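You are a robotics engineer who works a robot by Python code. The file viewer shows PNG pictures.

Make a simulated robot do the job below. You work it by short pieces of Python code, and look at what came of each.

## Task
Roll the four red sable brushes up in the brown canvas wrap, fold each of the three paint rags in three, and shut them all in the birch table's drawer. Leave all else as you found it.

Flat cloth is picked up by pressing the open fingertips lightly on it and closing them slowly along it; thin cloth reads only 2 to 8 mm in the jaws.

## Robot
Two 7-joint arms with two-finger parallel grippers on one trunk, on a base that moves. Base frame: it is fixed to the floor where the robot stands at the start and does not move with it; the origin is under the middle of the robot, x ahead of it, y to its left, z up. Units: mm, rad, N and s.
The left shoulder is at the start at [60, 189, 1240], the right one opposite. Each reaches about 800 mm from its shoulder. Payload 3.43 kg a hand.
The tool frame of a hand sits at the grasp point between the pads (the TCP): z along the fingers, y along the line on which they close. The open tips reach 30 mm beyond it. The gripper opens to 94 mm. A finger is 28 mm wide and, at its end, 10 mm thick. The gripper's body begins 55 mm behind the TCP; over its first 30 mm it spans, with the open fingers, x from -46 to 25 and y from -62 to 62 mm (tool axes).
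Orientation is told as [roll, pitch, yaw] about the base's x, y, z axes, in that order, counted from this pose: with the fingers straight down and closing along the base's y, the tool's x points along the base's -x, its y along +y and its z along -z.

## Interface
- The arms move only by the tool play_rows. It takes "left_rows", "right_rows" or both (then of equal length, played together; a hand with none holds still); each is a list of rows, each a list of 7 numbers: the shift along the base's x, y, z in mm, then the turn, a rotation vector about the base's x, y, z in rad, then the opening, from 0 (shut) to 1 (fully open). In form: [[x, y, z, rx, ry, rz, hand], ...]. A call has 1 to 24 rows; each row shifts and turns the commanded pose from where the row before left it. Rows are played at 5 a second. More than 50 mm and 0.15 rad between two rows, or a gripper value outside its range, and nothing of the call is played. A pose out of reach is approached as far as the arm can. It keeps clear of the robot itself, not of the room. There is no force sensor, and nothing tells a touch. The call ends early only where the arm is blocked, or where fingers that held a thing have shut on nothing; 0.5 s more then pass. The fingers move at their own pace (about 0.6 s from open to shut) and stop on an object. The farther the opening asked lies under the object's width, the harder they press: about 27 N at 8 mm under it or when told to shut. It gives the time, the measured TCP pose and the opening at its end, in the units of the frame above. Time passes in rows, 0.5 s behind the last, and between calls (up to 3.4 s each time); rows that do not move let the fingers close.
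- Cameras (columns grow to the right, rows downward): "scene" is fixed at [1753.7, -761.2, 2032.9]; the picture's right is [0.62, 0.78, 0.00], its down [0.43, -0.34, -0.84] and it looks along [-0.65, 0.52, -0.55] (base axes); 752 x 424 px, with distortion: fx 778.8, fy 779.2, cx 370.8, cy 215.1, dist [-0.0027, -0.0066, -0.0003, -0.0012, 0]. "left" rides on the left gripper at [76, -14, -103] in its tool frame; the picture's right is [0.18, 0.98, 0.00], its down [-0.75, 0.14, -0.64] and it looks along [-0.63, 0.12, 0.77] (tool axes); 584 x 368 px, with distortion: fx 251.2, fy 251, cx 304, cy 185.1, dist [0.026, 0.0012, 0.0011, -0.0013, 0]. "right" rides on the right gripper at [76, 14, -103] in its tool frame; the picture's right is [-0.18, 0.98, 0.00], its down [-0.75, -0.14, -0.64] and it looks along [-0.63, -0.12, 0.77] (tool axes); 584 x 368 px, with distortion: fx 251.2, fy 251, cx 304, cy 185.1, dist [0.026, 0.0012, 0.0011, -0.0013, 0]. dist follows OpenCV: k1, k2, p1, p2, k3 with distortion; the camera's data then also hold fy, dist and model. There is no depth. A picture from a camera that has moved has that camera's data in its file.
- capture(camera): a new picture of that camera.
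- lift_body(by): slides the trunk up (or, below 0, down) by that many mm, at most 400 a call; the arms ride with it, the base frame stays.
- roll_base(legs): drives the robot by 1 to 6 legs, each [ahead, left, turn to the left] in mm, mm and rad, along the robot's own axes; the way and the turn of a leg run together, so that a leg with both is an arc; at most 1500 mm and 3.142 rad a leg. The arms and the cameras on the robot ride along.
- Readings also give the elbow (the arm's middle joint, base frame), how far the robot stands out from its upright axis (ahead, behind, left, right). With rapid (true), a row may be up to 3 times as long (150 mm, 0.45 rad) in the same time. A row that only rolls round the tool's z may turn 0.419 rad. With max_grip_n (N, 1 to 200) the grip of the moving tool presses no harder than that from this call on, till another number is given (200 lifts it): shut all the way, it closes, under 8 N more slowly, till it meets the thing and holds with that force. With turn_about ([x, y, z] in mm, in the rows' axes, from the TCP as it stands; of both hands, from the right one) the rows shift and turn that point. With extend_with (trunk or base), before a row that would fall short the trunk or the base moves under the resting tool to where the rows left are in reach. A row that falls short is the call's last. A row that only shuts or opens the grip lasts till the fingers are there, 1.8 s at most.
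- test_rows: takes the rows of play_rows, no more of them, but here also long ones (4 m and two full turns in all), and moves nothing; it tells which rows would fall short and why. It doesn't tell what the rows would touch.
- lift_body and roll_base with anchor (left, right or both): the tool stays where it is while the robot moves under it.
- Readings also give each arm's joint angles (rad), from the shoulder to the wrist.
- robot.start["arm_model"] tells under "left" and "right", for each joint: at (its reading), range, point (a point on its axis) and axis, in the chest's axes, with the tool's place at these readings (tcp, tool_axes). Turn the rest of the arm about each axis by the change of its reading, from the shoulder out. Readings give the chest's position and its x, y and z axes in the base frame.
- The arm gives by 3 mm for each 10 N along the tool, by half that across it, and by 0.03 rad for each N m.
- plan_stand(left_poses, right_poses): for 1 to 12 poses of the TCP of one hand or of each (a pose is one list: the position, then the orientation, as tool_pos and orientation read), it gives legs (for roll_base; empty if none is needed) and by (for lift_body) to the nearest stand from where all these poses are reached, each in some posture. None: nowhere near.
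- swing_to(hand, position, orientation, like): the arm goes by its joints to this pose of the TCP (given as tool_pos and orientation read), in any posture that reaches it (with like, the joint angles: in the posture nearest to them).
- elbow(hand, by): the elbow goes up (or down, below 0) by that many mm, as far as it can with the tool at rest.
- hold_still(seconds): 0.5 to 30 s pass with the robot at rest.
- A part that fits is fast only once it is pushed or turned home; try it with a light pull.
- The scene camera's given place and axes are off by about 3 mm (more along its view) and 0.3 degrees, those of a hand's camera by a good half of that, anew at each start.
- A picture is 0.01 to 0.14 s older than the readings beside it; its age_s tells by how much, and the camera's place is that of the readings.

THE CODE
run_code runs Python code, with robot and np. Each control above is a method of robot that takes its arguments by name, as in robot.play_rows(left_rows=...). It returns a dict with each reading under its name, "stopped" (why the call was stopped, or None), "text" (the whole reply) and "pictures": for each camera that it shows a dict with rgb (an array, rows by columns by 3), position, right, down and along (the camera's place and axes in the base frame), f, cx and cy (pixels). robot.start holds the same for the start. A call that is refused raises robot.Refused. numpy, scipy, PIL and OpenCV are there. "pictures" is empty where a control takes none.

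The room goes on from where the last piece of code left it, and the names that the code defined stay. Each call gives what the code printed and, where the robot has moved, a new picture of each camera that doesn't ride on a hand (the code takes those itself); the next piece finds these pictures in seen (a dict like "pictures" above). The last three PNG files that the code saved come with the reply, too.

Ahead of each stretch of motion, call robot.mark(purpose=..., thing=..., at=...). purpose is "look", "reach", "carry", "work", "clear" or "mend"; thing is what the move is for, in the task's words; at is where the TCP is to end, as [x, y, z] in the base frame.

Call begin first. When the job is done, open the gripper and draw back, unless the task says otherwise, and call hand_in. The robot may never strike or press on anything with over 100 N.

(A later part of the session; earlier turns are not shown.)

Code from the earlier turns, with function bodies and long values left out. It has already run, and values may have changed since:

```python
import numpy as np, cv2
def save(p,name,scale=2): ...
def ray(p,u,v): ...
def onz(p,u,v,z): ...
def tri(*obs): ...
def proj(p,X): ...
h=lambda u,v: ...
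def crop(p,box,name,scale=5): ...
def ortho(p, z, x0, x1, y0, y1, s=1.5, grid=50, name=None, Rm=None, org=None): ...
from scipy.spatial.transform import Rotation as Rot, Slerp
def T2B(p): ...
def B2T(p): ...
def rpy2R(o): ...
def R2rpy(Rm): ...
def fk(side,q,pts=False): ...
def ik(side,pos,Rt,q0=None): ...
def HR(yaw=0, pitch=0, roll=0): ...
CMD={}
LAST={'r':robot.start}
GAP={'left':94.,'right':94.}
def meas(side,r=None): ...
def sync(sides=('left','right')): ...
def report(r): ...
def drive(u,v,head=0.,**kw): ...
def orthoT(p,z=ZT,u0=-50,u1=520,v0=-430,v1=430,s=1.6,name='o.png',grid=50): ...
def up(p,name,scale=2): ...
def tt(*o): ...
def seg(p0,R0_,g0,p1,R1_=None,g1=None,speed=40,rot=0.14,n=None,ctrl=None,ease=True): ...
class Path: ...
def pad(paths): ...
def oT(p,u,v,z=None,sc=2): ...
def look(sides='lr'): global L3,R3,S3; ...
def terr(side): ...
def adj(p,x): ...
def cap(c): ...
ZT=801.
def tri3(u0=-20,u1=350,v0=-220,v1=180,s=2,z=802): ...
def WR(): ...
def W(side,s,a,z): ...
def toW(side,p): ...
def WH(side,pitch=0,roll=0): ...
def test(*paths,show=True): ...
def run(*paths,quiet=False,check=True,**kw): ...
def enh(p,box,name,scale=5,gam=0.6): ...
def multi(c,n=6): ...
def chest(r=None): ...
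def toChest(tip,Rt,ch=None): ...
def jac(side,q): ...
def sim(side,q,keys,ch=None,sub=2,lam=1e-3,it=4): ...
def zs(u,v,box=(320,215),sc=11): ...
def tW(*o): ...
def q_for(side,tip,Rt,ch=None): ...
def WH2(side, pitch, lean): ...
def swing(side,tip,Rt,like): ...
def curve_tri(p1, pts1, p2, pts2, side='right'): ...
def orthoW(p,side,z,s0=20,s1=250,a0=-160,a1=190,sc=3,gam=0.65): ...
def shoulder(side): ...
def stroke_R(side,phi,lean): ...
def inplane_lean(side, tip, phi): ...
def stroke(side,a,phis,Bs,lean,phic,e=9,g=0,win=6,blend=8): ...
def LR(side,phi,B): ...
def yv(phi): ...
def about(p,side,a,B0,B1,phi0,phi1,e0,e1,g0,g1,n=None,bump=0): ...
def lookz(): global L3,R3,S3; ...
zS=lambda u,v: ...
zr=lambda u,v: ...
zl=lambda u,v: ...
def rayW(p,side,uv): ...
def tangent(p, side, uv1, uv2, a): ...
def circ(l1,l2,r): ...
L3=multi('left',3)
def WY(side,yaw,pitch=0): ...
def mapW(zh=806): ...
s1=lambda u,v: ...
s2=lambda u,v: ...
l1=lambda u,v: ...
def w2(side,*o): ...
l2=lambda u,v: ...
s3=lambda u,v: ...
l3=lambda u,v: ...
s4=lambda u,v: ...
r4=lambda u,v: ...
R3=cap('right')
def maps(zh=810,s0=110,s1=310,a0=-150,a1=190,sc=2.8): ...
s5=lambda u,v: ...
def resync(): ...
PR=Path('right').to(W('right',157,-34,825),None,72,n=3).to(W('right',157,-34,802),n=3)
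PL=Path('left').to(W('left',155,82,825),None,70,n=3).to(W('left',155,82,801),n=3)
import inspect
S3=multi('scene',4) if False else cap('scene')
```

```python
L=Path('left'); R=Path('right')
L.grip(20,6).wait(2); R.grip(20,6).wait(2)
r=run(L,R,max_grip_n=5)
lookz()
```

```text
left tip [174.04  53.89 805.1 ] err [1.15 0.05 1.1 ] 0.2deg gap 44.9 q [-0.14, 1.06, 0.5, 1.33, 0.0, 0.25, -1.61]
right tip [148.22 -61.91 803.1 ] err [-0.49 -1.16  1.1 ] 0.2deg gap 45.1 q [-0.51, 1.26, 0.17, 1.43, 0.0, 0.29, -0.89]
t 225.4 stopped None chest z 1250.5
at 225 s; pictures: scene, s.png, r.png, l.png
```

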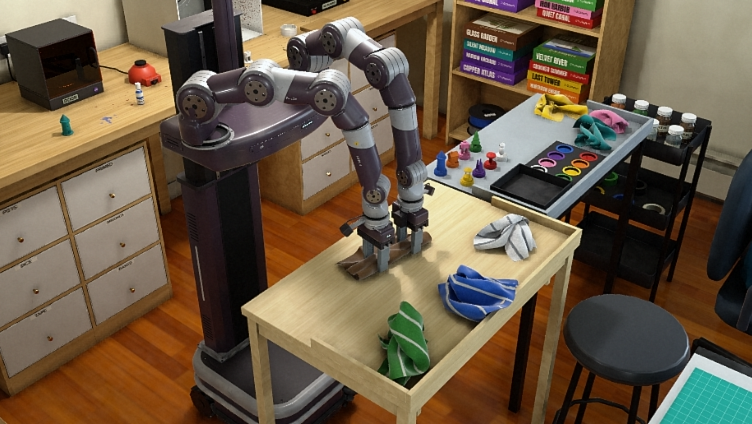

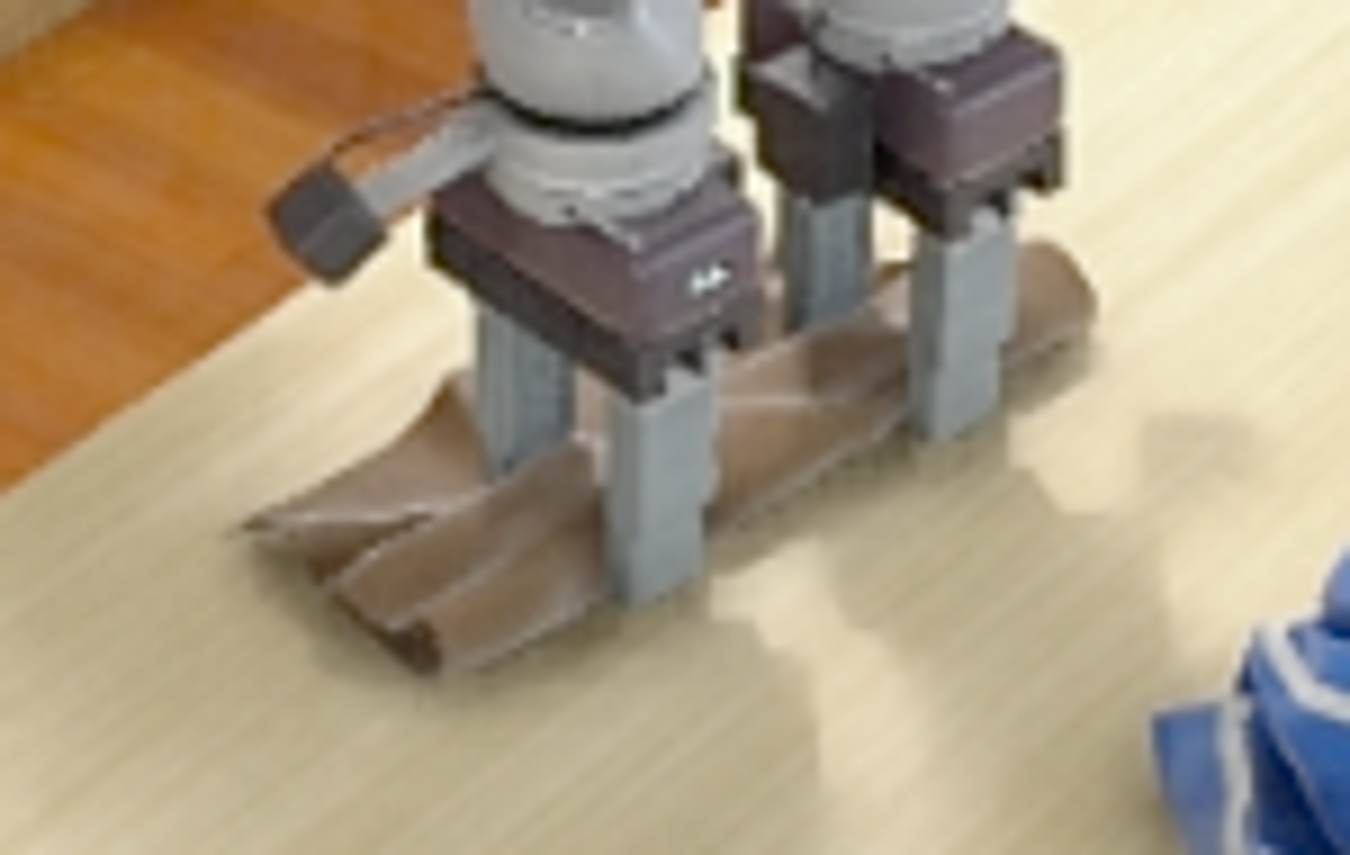

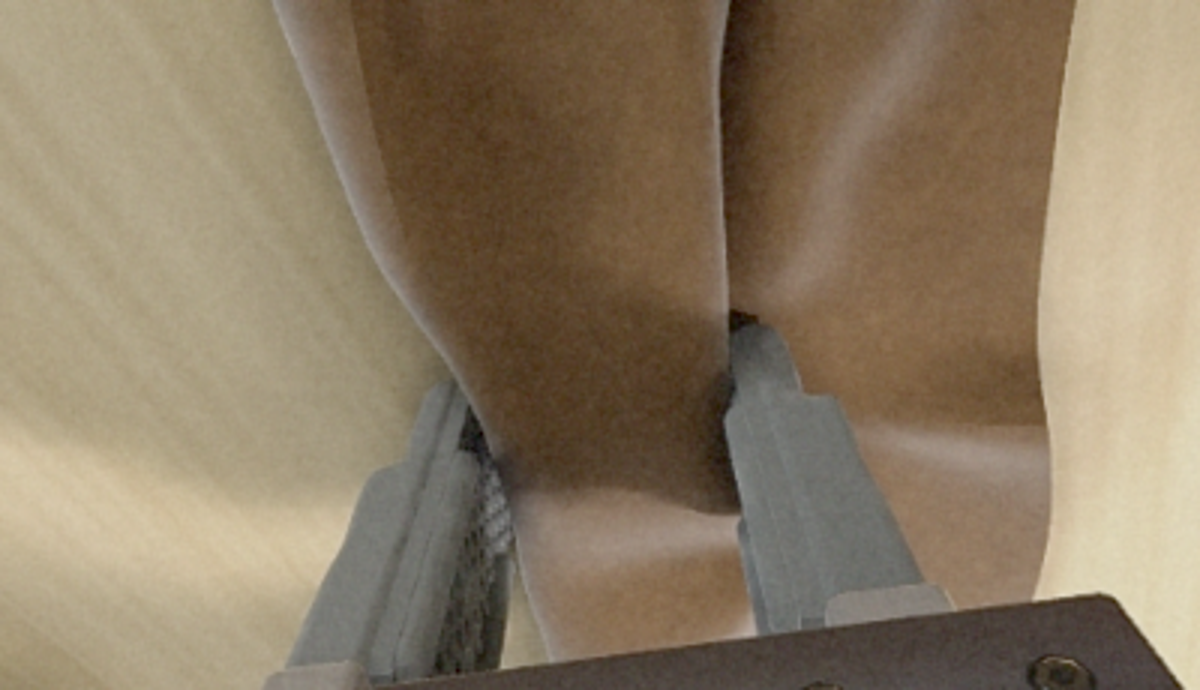

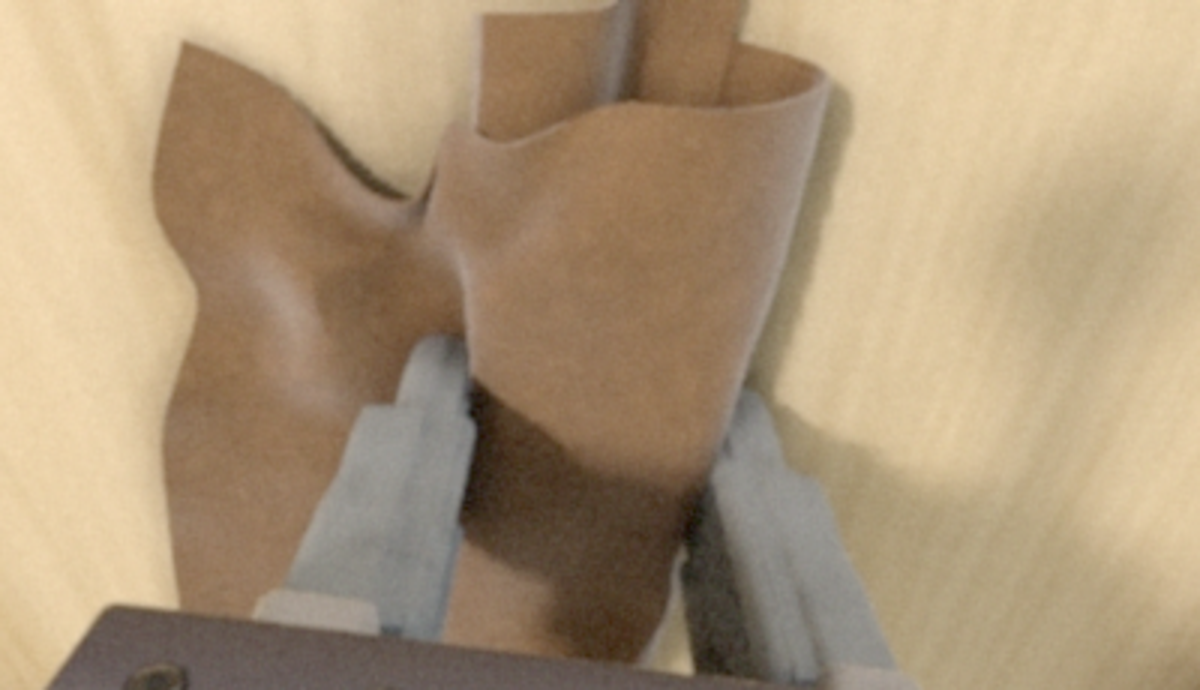

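```python
L=Path('left'); R=Path('right')
robot.mark(purpose='work',thing='brown canvas wrap',at=T2B(CMD['right'][0]+[0,0,30+30]).tolist())
L.by([0,0,30],g=8,n=6); R.by([0,0,30],g=8,n=6)
r=run(L,R,max_grip_n=5)
lookz()
```

```text
left tip [173.14  54.19 835.5 ] err [0.26 0.35 1.5 ] 0.2deg gap 44.9 q [-0.14, 0.96, 0.51, 1.41, 0.0, 0.27, -1.61]
right tip [147.98 -61.14 833.  ] err [-0.74 -0.39  1.  ] 0.2deg gap 45.1 q [-0.52, 1.17, 0.17, 1.5, 0.0, 0.3, -0.89]
t 227.0 stopped None chest z 1250.5
at 227 s; pictures: scene, s.png, r.png, l.png
```

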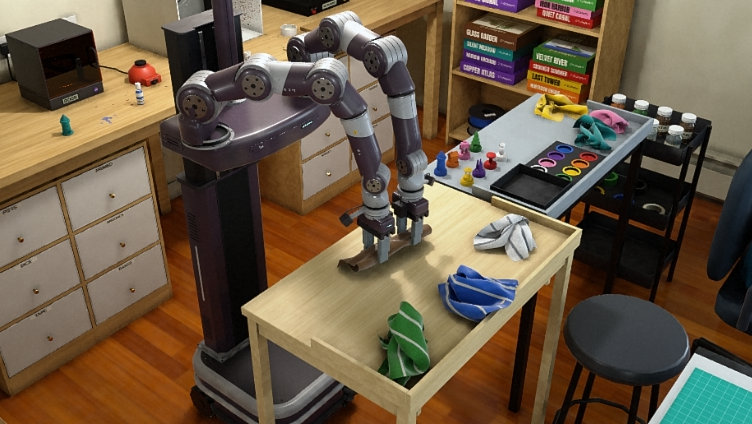

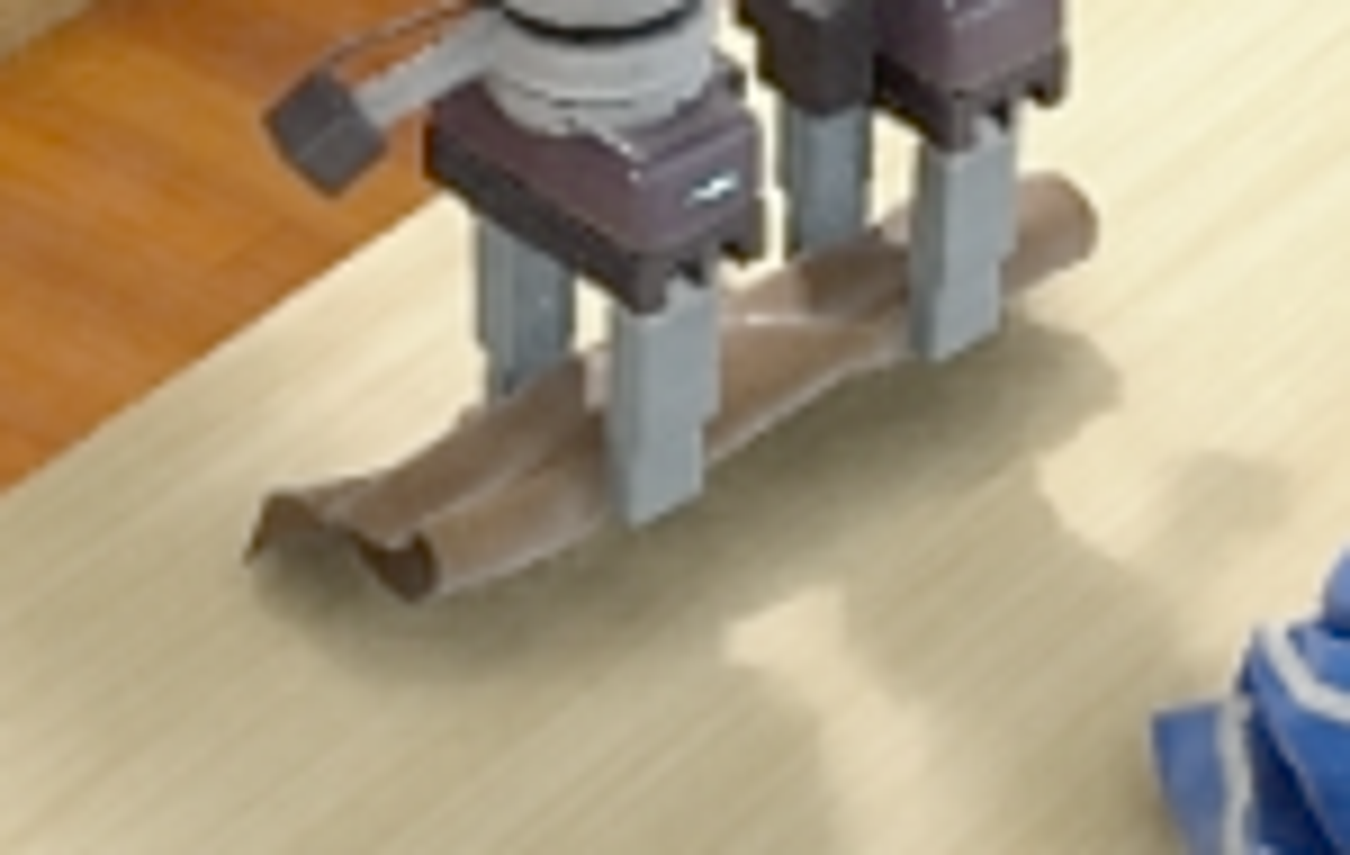

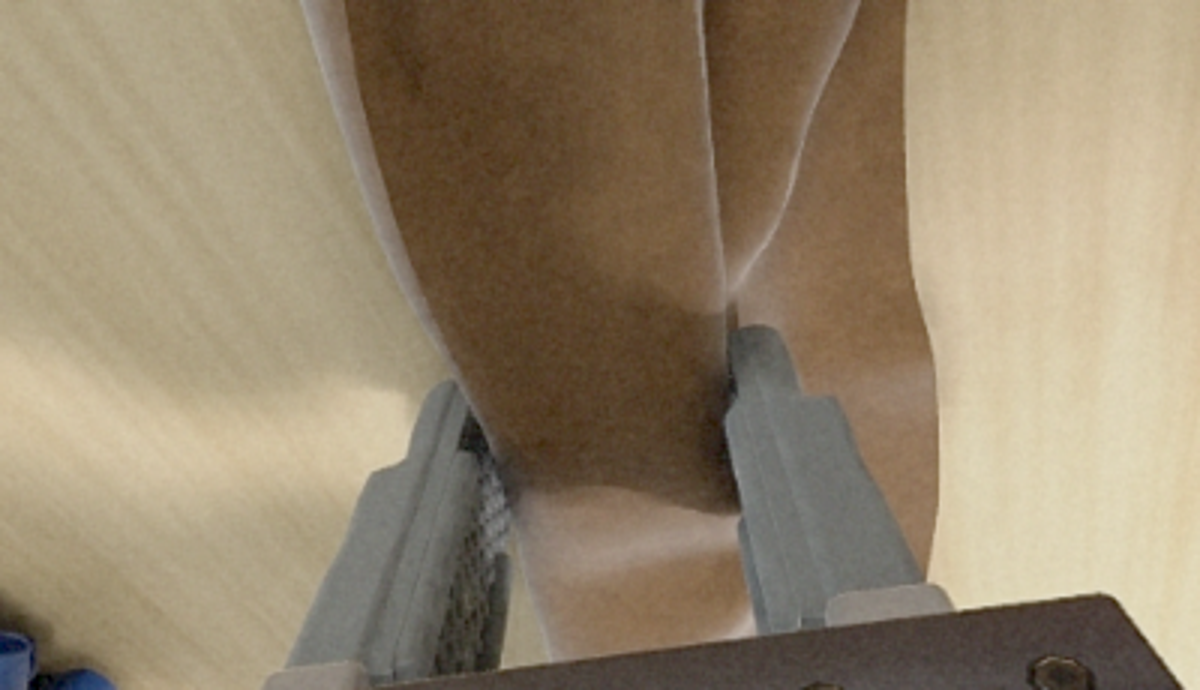

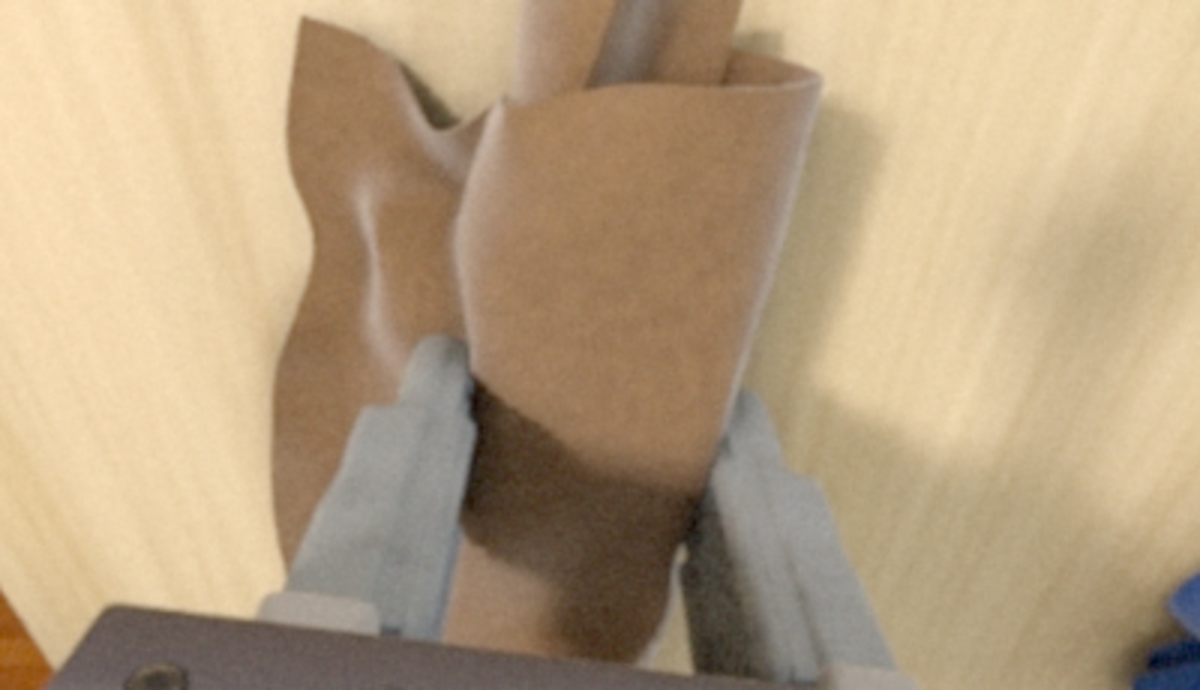

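```python
def rigid(paths,c0,c1,yaw,n,ctrl=None,ease=True):
    # move both hands as one body: point c0 -> c1 (bezier with ctrl), yaw in deg about z
    c0=np.array(c0,float); c1=np.array(c1,float); pts=[c0]+[np.array(c,float) for c in (ctrl or [])]+[c1]
    st=[p.cur for p in paths]
    for k in range(1,n+1):
        f=k/n
        if ease: f=0.5*f+0.5*(3*f*f-2*f**3)
        q=list(pts)
        while len(q)>1: q=[a+(b-a)*f for a,b in zip(q[:-1],q[1:])]
        Rz=Rot.from_euler('z',yaw*f,degrees=True).as_matrix()
        for p,(t,Rm,g) in zip(paths,st): p.k.append((q[0]+Rz@(t-c0),Rz@Rm,g))
L=Path('left'); R=Path('right')
c0=W('right',156,22,832); print(c0)
c1=np.array([165,-235,877.])
rigid([L,R],c0,c1,10,12,ctrl=[c0+[0,-30,45]])
print(L.cur[0],R.cur[0])
L2=Path('left'); R2=Path('right'); L2.k=list(L.k); R2.k=list(R.k)
rigid([L2,R2],c1,[55,-235,805],0,10)
print(test(L2,R2))
for s,P in (('left',L2),('right',R2)):
    print(s,np.round(sim(s,LAST['r'][s+'_joint angles'],P.k)[[0,11,16,-1]],2))
```

```text
[157.45  -5.42 832.  ]
[ 169.91 -173.96  879.  ] [ 166. -291.  877.]
every row is in reach
True
left [[-0.14  0.96  0.51  1.41  0.    0.27 -1.6   0.  ]
 [-0.62  1.07  0.32  1.16  0.    0.59 -0.95  0.  ]
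 [-0.69  1.04  0.42  1.27  0.    0.4  -0.88  0.  ]
 [-0.78  1.05  0.51  1.33  0.    0.25 -0.79  0.  ]]
right [[-0.51  1.16  0.17  1.5  -0.    0.31 -0.89  0.  ]
 [ 0.05  0.97  0.22  1.72 -0.    0.23 -1.62  0.  ]
 [ 0.06  0.98  0.34  1.81 -0.07  0.02 -1.56  0.  ]
 [ 0.07  0.64  1.15  1.35 -0.22  0.   -1.42  0.  ]]
at 227 s; pictures: scene
```

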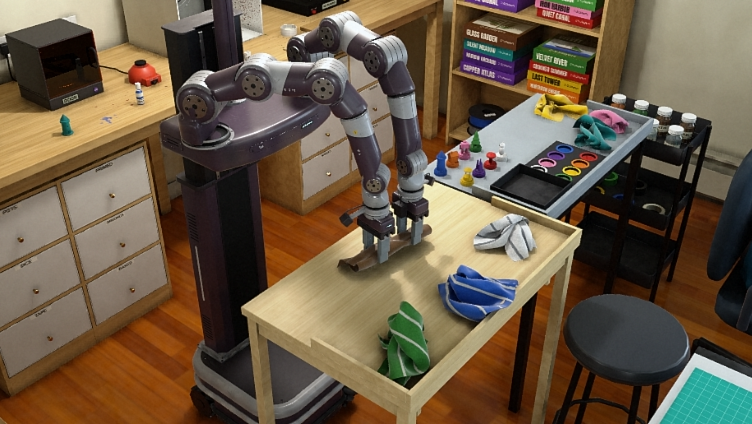

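```python
L=Path('left'); R=Path('right')
c1=np.array([195,-235,875.])
rigid([L,R],c0,c1,10,12,ctrl=[c0+[0,-30,45]])
robot.mark(purpose='carry',thing='brown canvas wrap with the brushes',at=T2B(R.cur[0]+[0,0,30]).tolist())
r=run(L,R,max_grip_n=5)
S3=cap('scene'); R3=cap('right'); L3=cap('left')
enh(S3,(270,230,420,340),'s.png',9); enh(R3,(100,0,500,230),'r.png',3); enh(L3,(110,0,510,230),'l.png',3)
```

```text
STOPPED stopped in row 6 (right hand): the held thing left the tool; the commanded pose is now the measured one
left tip [177.48 -13.1  867.3 ] err [-22.42 160.86  -9.7 ] 5.2deg gap 20.6 q [-0.29, 0.91, 0.47, 1.41, 0.0, 0.35, -1.37]
right tip [ 162.07 -130.46  865.4 ] err [-33.93 160.54  -9.6 ] 5.3deg gap 21.8 q [-0.35, 1.03, 0.2, 1.63, -0.01, 0.28, -1.12]
t 229.3 stopped stopped in row 6 (right hand): the held thing left the tool; the commanded pose is now the measured one chest z 1250.5
time: 229.3
left_tool_pos: [482.1, 331.3, 897.3]
left_orientation: [0.002, -0.002, -1.445]
left_finger_gap: 20.6
left_joint angles: [-0.293, 0.906, 0.471, 1.408, 0.002, 0.353, -1.368]
left_elbow: [352.9, 340.9, 1345.0]
right_tool_pos: [492.2, 213.3, 895.4]
right_orientation: [-0.002, 0.0, 1.695]
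right_finger_gap: 21.8
right_joint angles: [-0.351, 1.033, 0.201, 1.627, -0.007, 0.279, -1.122]
right_elbow: [398.0, 153.9, 1352.0]
left joints allow a turn about the tool's z of: [1.571, -4.363]
right joints allow a turn about the tool's z of: [4.014, -1.745]
trunk travel left (down, up): [-823.0, 167
Traceback (most recent call last):
  File "code130", line 5, in <module>
    r=run(L,R,max_grip_n=5)
  File "code32", line 24, in run
    print('STOPPED',r['stopped']); report(r); print(r['text'][:600]); sync([p.side for p in paths]); raise RuntimeError('stopped')
                                                                                                     ^^^^^^^^^^^^^^^^^^^^^^^^^^^^^
RuntimeError: stopped
at 229 s; pictures: scene
```

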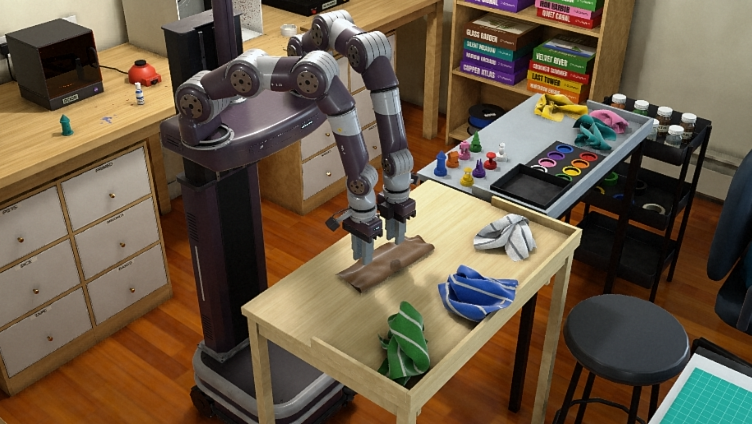

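```python
S3=multi('scene',4); R3=multi('right',3); L3=multi('left',3)
enh(S3,(310,205,460,305),'s.png',9); enh(R3,(0,0,584,368),'r.png',2); enh(L3,(0,0,584,368),'l.png',2)
```

```text
at 230 s; pictures: s.png, r.png, l.png
```

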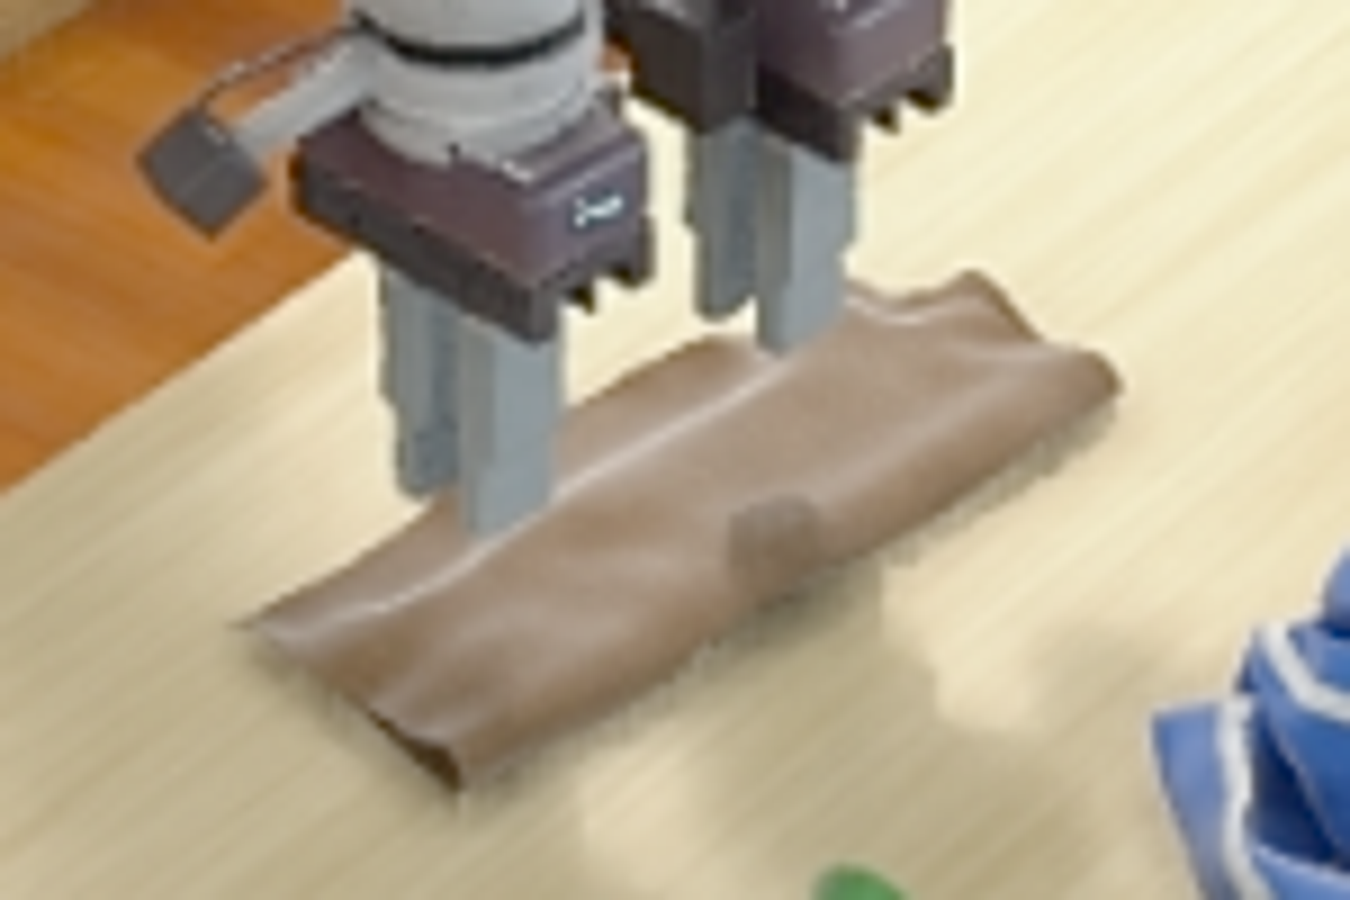

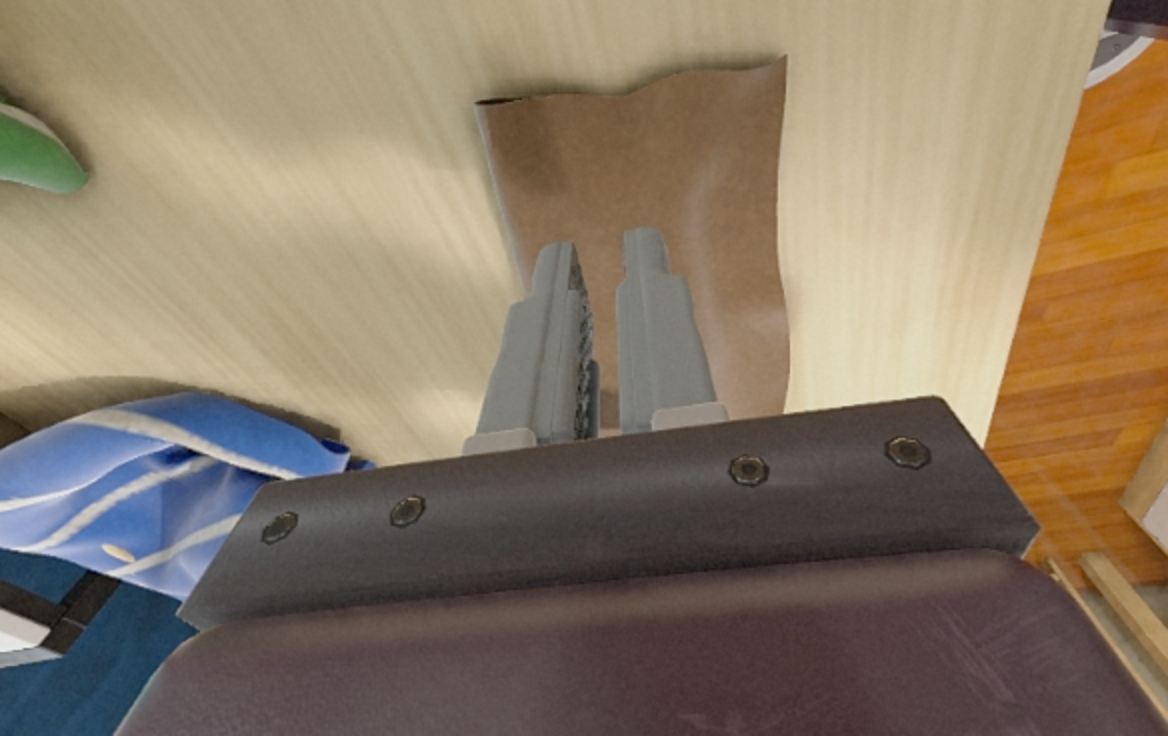

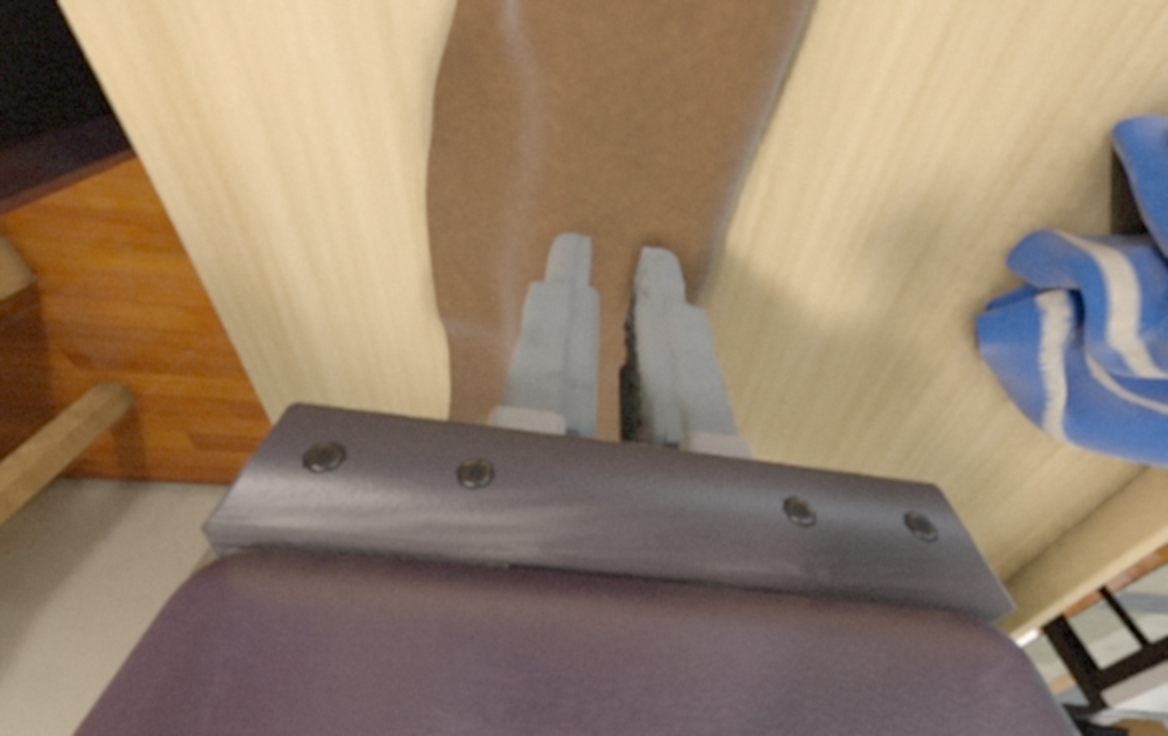

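```python
tri3(u0=40,u1=270,v0=-230,v1=170,s=2,z=808)
enh(S3,(325,225,445,300),'s.png',11,gam=0.8)
```

```text
at 230 s; pictures: o.png, s.png
```

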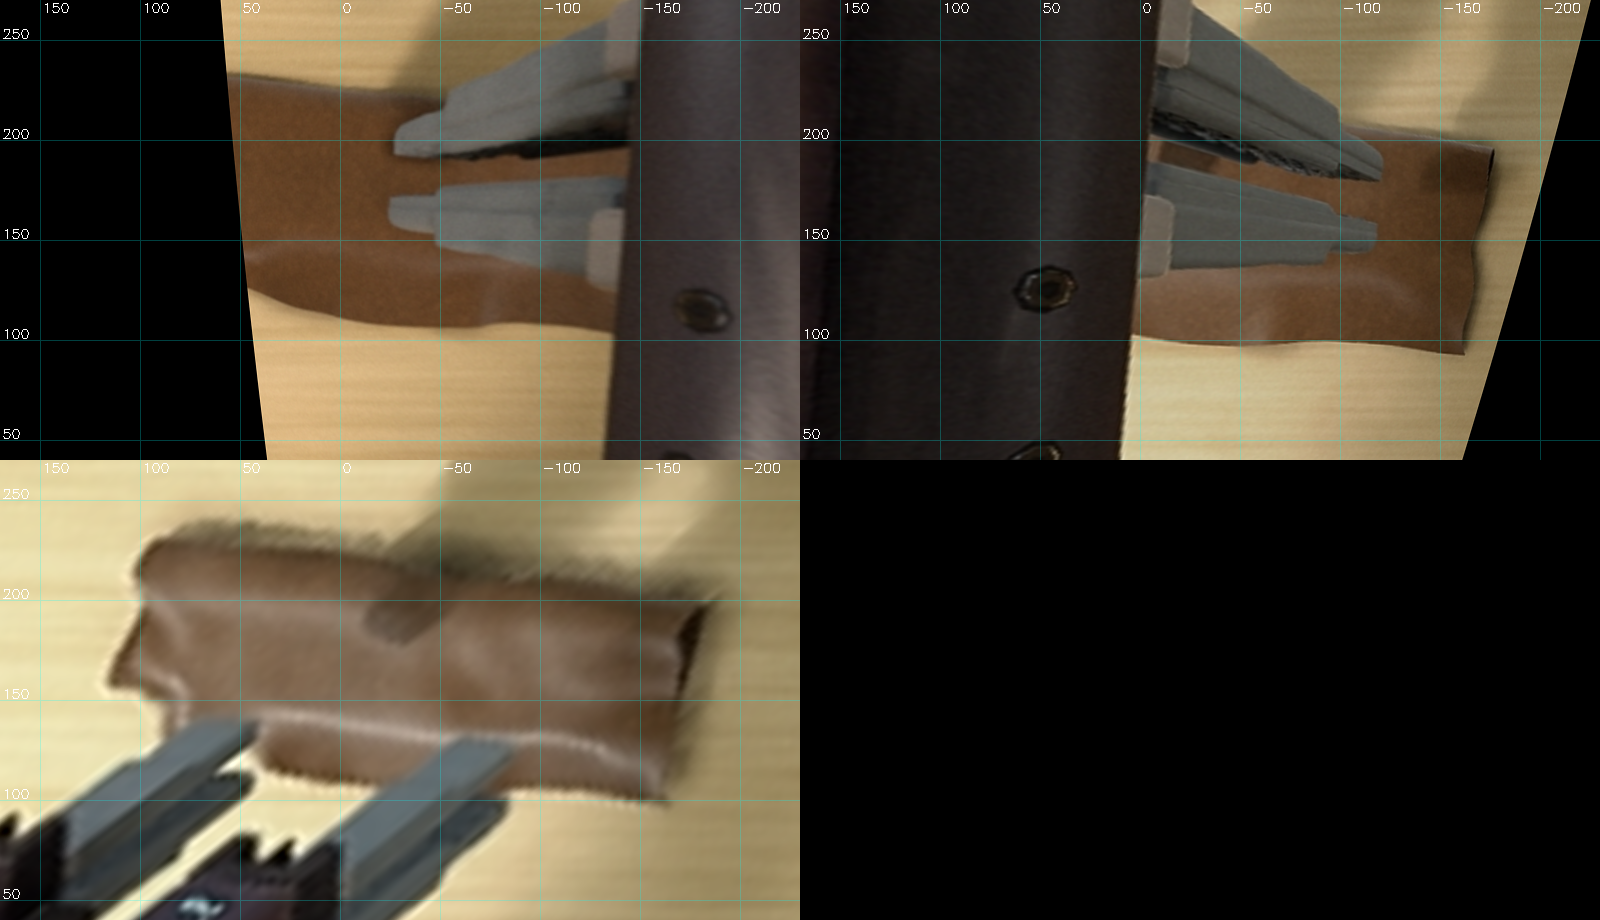

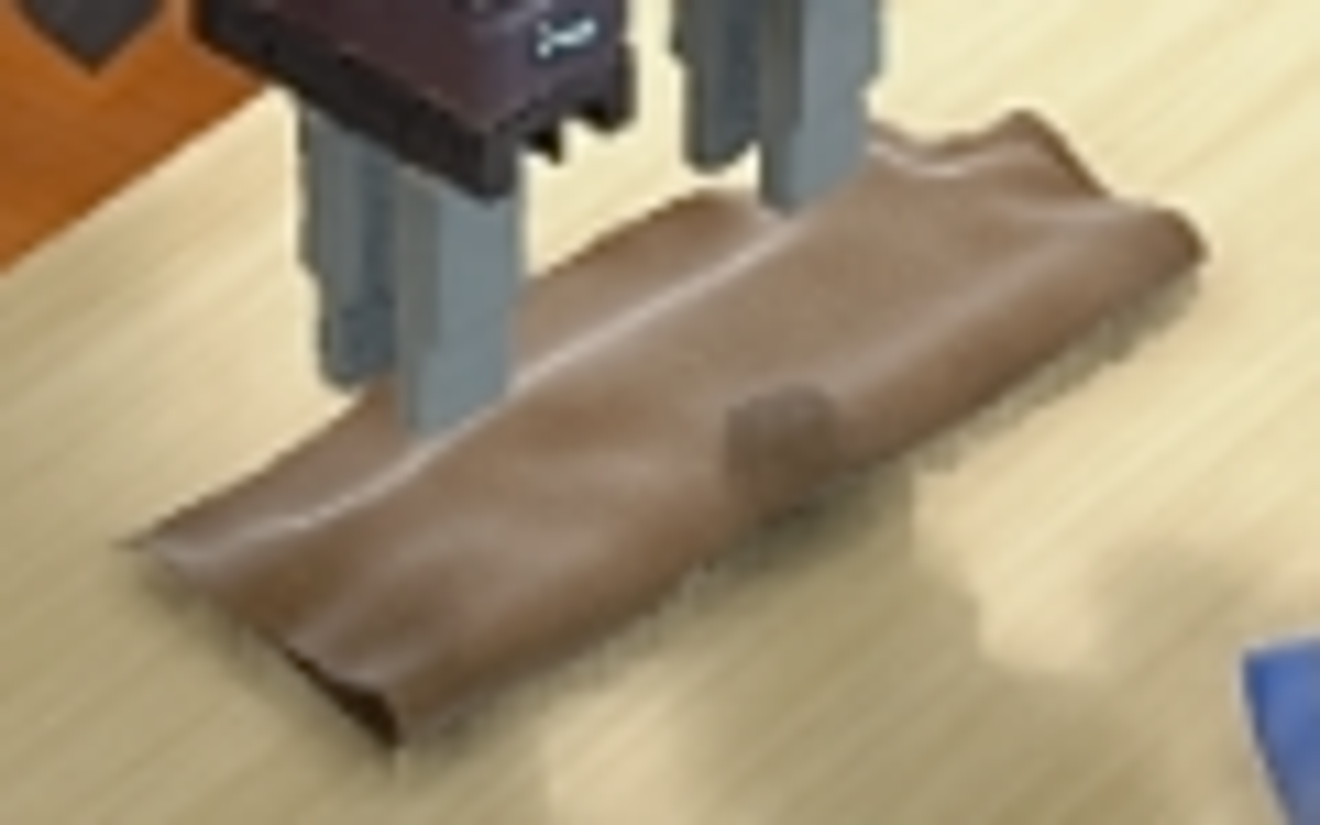

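```python
resync()
robot.mark(purpose='mend',thing='brown canvas wrap',at=T2B([110,-35,850]).tolist())
r=drive(-352,-80)
resync()
L=Path('left'); R=Path('right')
RL=HR(-90,-2,0); RL=Rot.from_euler('z',-4,degrees=True).as_matrix()@RL
L.to([110,-35,822],RL,26,n=6)
R.to([140,-185,850],Rot.from_euler('z',-6,degrees=True).as_matrix()@HR(90,0,0),80,n=6)
r=run(L,R,max_grip_n=18)
S3=multi('scene',3); R3=multi('right',2); L3=multi('left',2)
enh(L3,(110,0,510,230),'l.png',3); enh(R3,(100,0,500,230),'r.png',3); tri3(u0=40,u1=270,v0=-230,v1=170,s=2,z=803)
```

```text
left tip [106.53 -13.45 867.4 ] err [0. 0. 0.] 0.0deg gap 8.9 q [-0.29, 0.91, 0.47, 1.41, 0.0, 0.35, -1.37]
right tip [  90.92 -131.09  865.2 ] err [0. 0. 0.] 0.0deg gap 9.6 q [-0.35, 1.03, 0.2, 1.62, -0.01, 0.28, -1.12]
t 231.5 stopped None chest z 1250.4
robot T [-355.    -83.76    0.  ] -0.002
left tip [110.27 -35.76 822.52] err [ 0.27 -0.76  0.52] 0.2deg gap 25.9 q [-0.35, 1.04, 0.47, 1.3, -0.04, 0.29, -1.25]
right tip [ 140.63 -185.54  850.7 ] err [ 0.63 -0.54  0.7 ] 0.3deg gap 79.7 q [-0.2, 1.15, 0.15, 1.46, 0.01, 0.38, -1.28]
t 233.5 stopped None chest z 1250.5
at 234 s; pictures: scene, l.png, r.png, o.png
```

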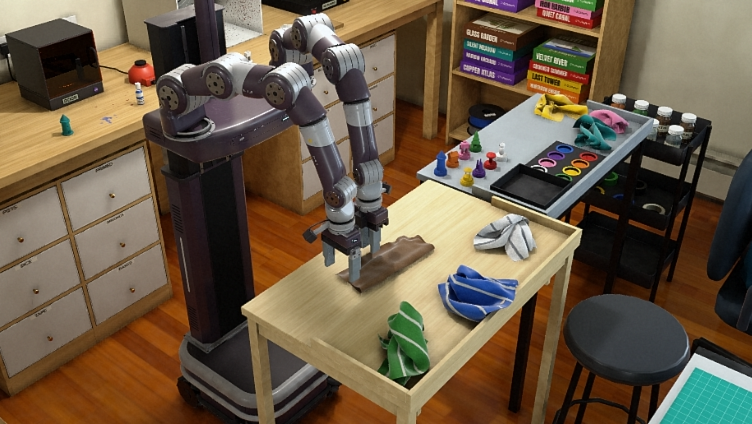

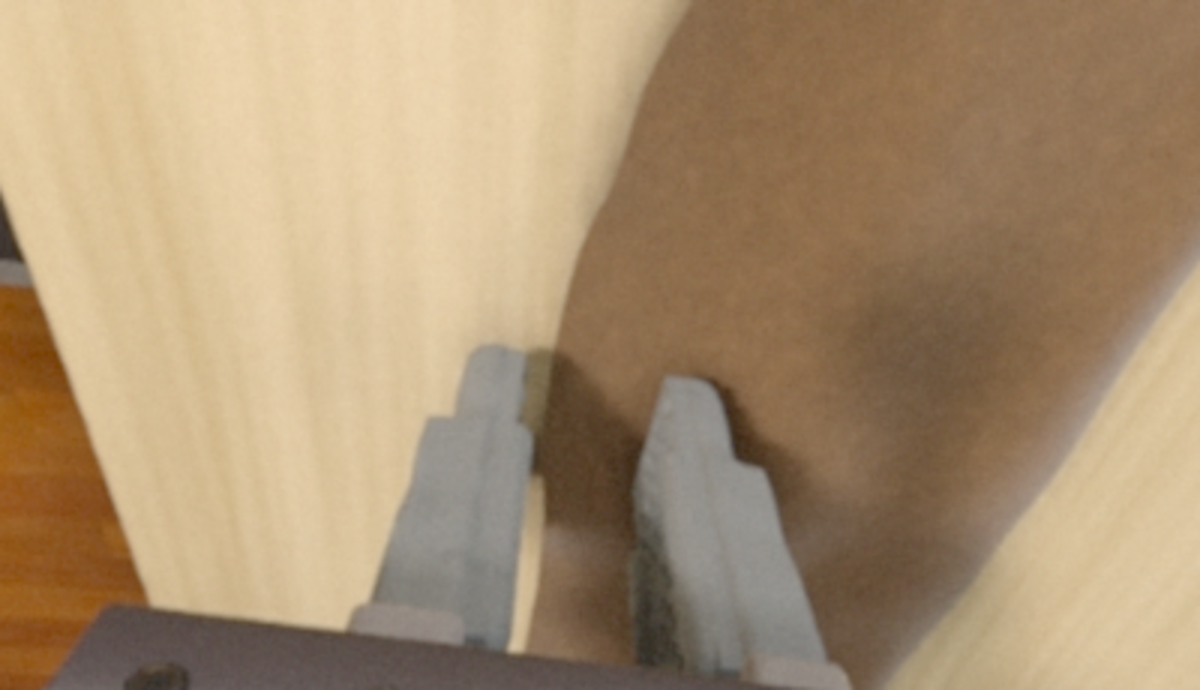

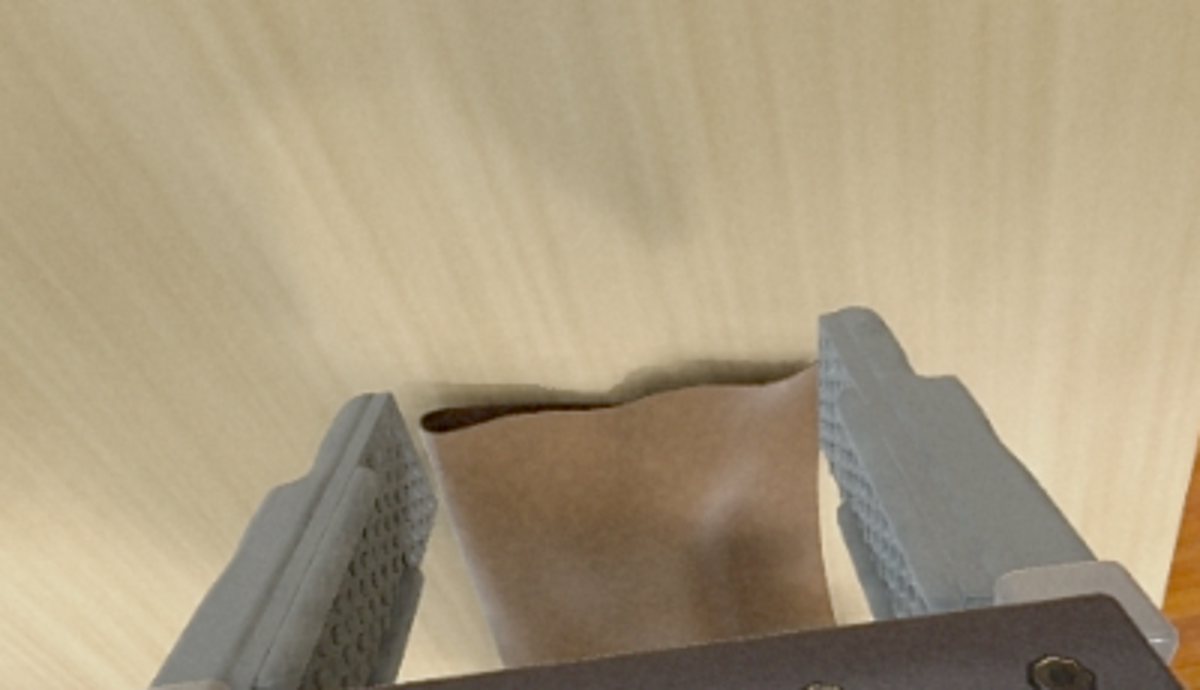

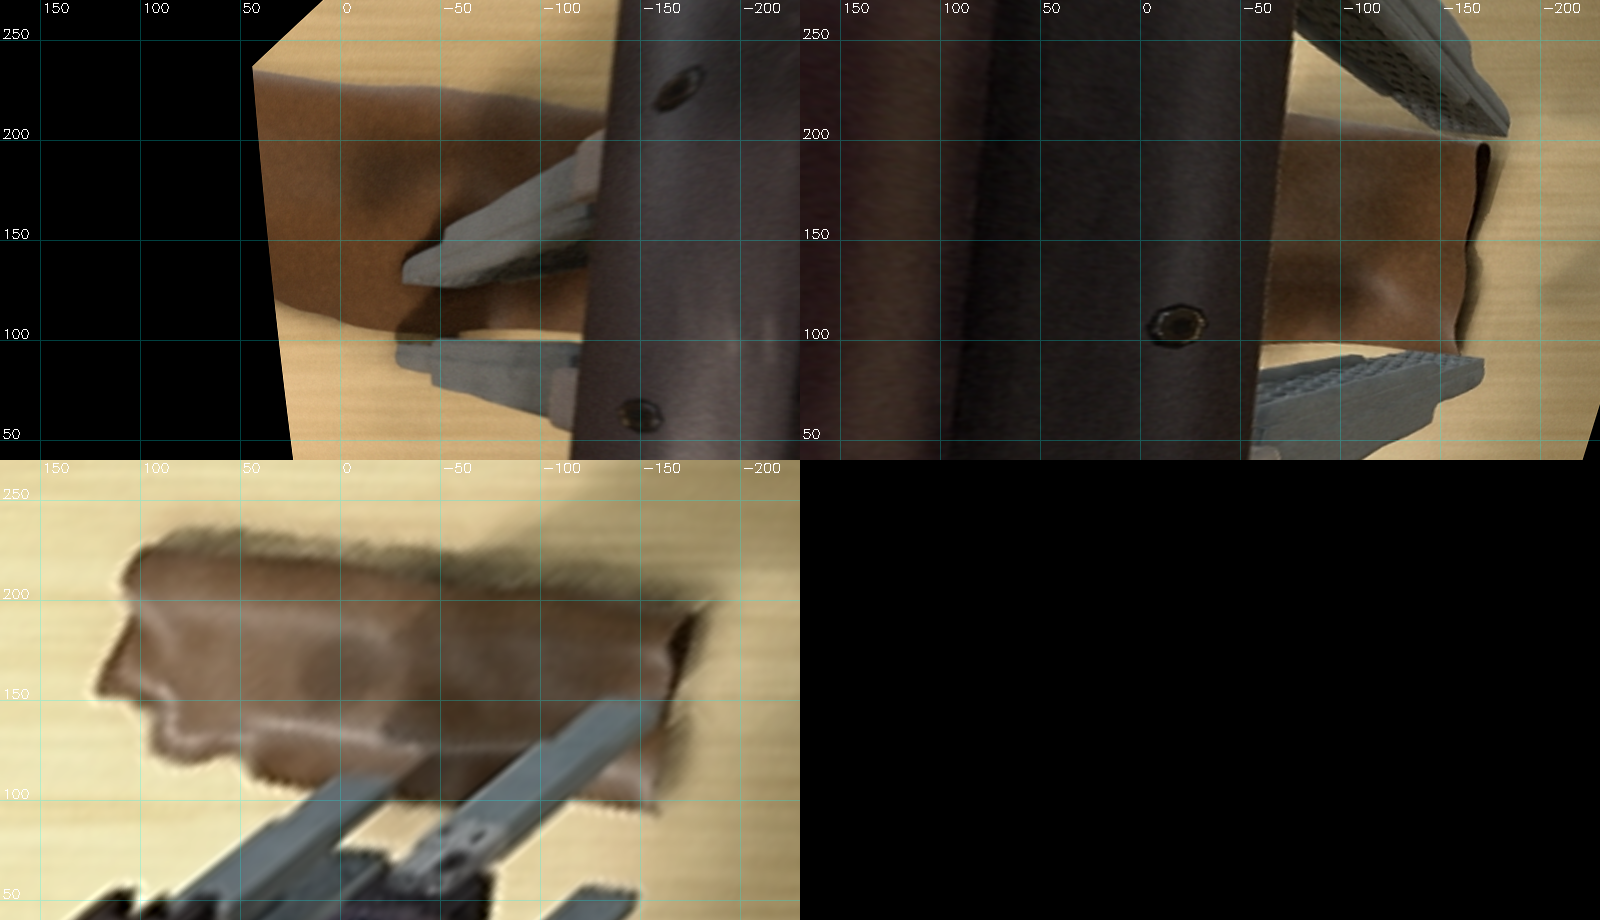

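```python
L=Path('left')
L.to([108,-35,806],RL,26,n=3).to([108,-35,802.0],RL,26,n=2)
r=run(L,max_grip_n=18)
L3=multi('left',2); enh(L3,(110,0,510,230),'l.png',3)
```

```text
left tip [108.54 -35.07 803.82] err [ 0.54 -0.07  1.82] 0.3deg gap 25.9 q [-0.35, 1.1, 0.47, 1.26, -0.04, 0.27, -1.25]
right tip [ 140.18 -185.24  850.2 ] err [ 0.18 -0.24  0.2 ] 0.3deg gap 79.7 q [-0.2, 1.15, 0.15, 1.46, 0.01, 0.38, -1.28]
t 234.9 stopped None chest z 1250.5
at 235 s; pictures: scene, l.png
```

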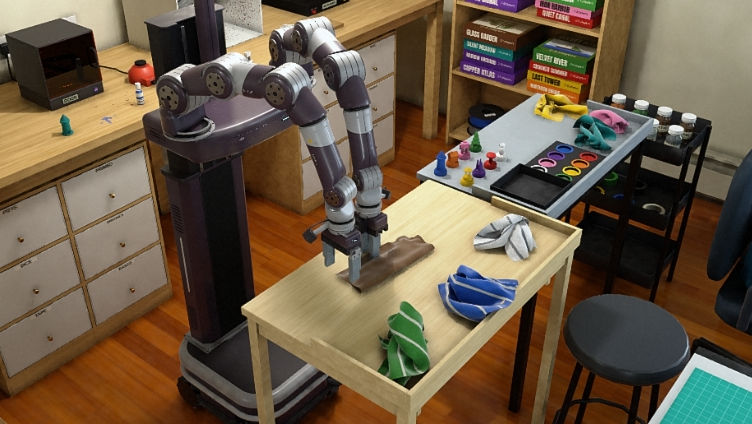

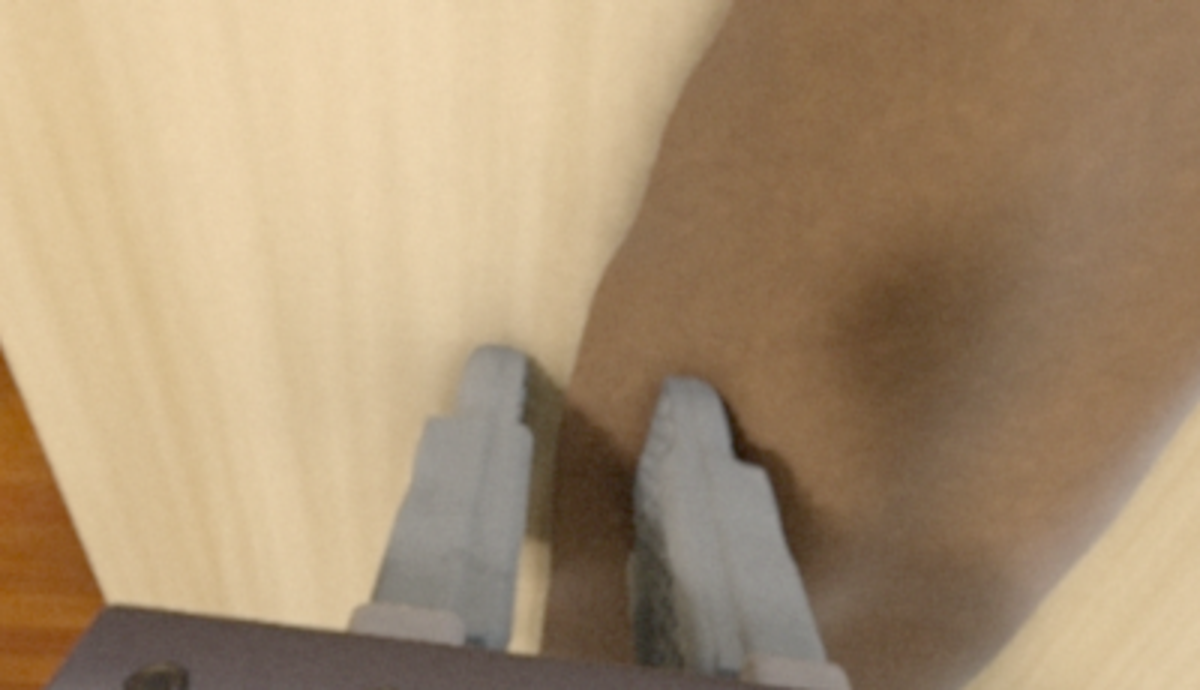

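```python
L=Path('left')
L.to([114,-35,801.8],RL,0,n=7,ease=False).wait(2)
r=run(L,max_grip_n=18)
L3=multi('left',2); enh(L3,(110,0,510,230),'l.png',3)
```

```text
STOPPED stopped in row 5 (left hand): the held thing left the tool; the commanded pose is now the measured one
left tip [112.38 -35.05 804.32] err [-1.62 -0.05  2.52] 0.2deg gap 7.2 q [-0.34, 1.11, 0.46, 1.24, -0.03, 0.29, -1.26]
right tip [ 140.3  -185.16  850.2 ] err [ 0.3  -0.16  0.2 ] 0.3deg gap 79.7 q [-0.2, 1.15, 0.15, 1.46, 0.01, 0.38, -1.28]
t 236.8 stopped stopped in row 5 (left hand): the held thing left the tool; the commanded pose is now the measured one chest z 1250.5
time: 236.8
left_tool_pos: [422.3, 295.7, 834.3]
left_orientation: [0.033, 0.0, -1.422]
left_finger_gap: 7.2
left_joint angles: [-0.342, 1.11, 0.464, 1.244, -0.033, 0.29, -1.262]
left_elbow: [296.0, 310.0, 1286.0]
right_tool_pos: [482.8, 155.1, 880.2]
right_orientation: [0.002, -0.004, 1.681]
right_finger_gap: 79.7
right_joint angles: [-0.195, 1.147, 0.155, 1.461, 0.007, 0.379, -1.279]
right_elbow: [359.0, 102.0, 1324.9]
left joints allow a turn about the tool's z of: [1.745, -4.189]
trunk travel left (down, up): [-823.0, 167.0]
robot x, y, heading: [-22.6, 148.1, 0.214]
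stands out: [550.0, 26
Traceback (most recent call last):
  File "code135", line 3, in <module>
    r=run(L,max_grip_n=18)
  File "code32", line 24, in run
    print('STOPPED',r['stopped']); report(r); print(r['text'][:600]); sync([p.side for p in paths]); raise RuntimeError('stopped')
                                                                                                     ^^^^^^^^^^^^^^^^^^^^^^^^^^^^^
RuntimeError: stopped
at 237 s; pictures: scene
```

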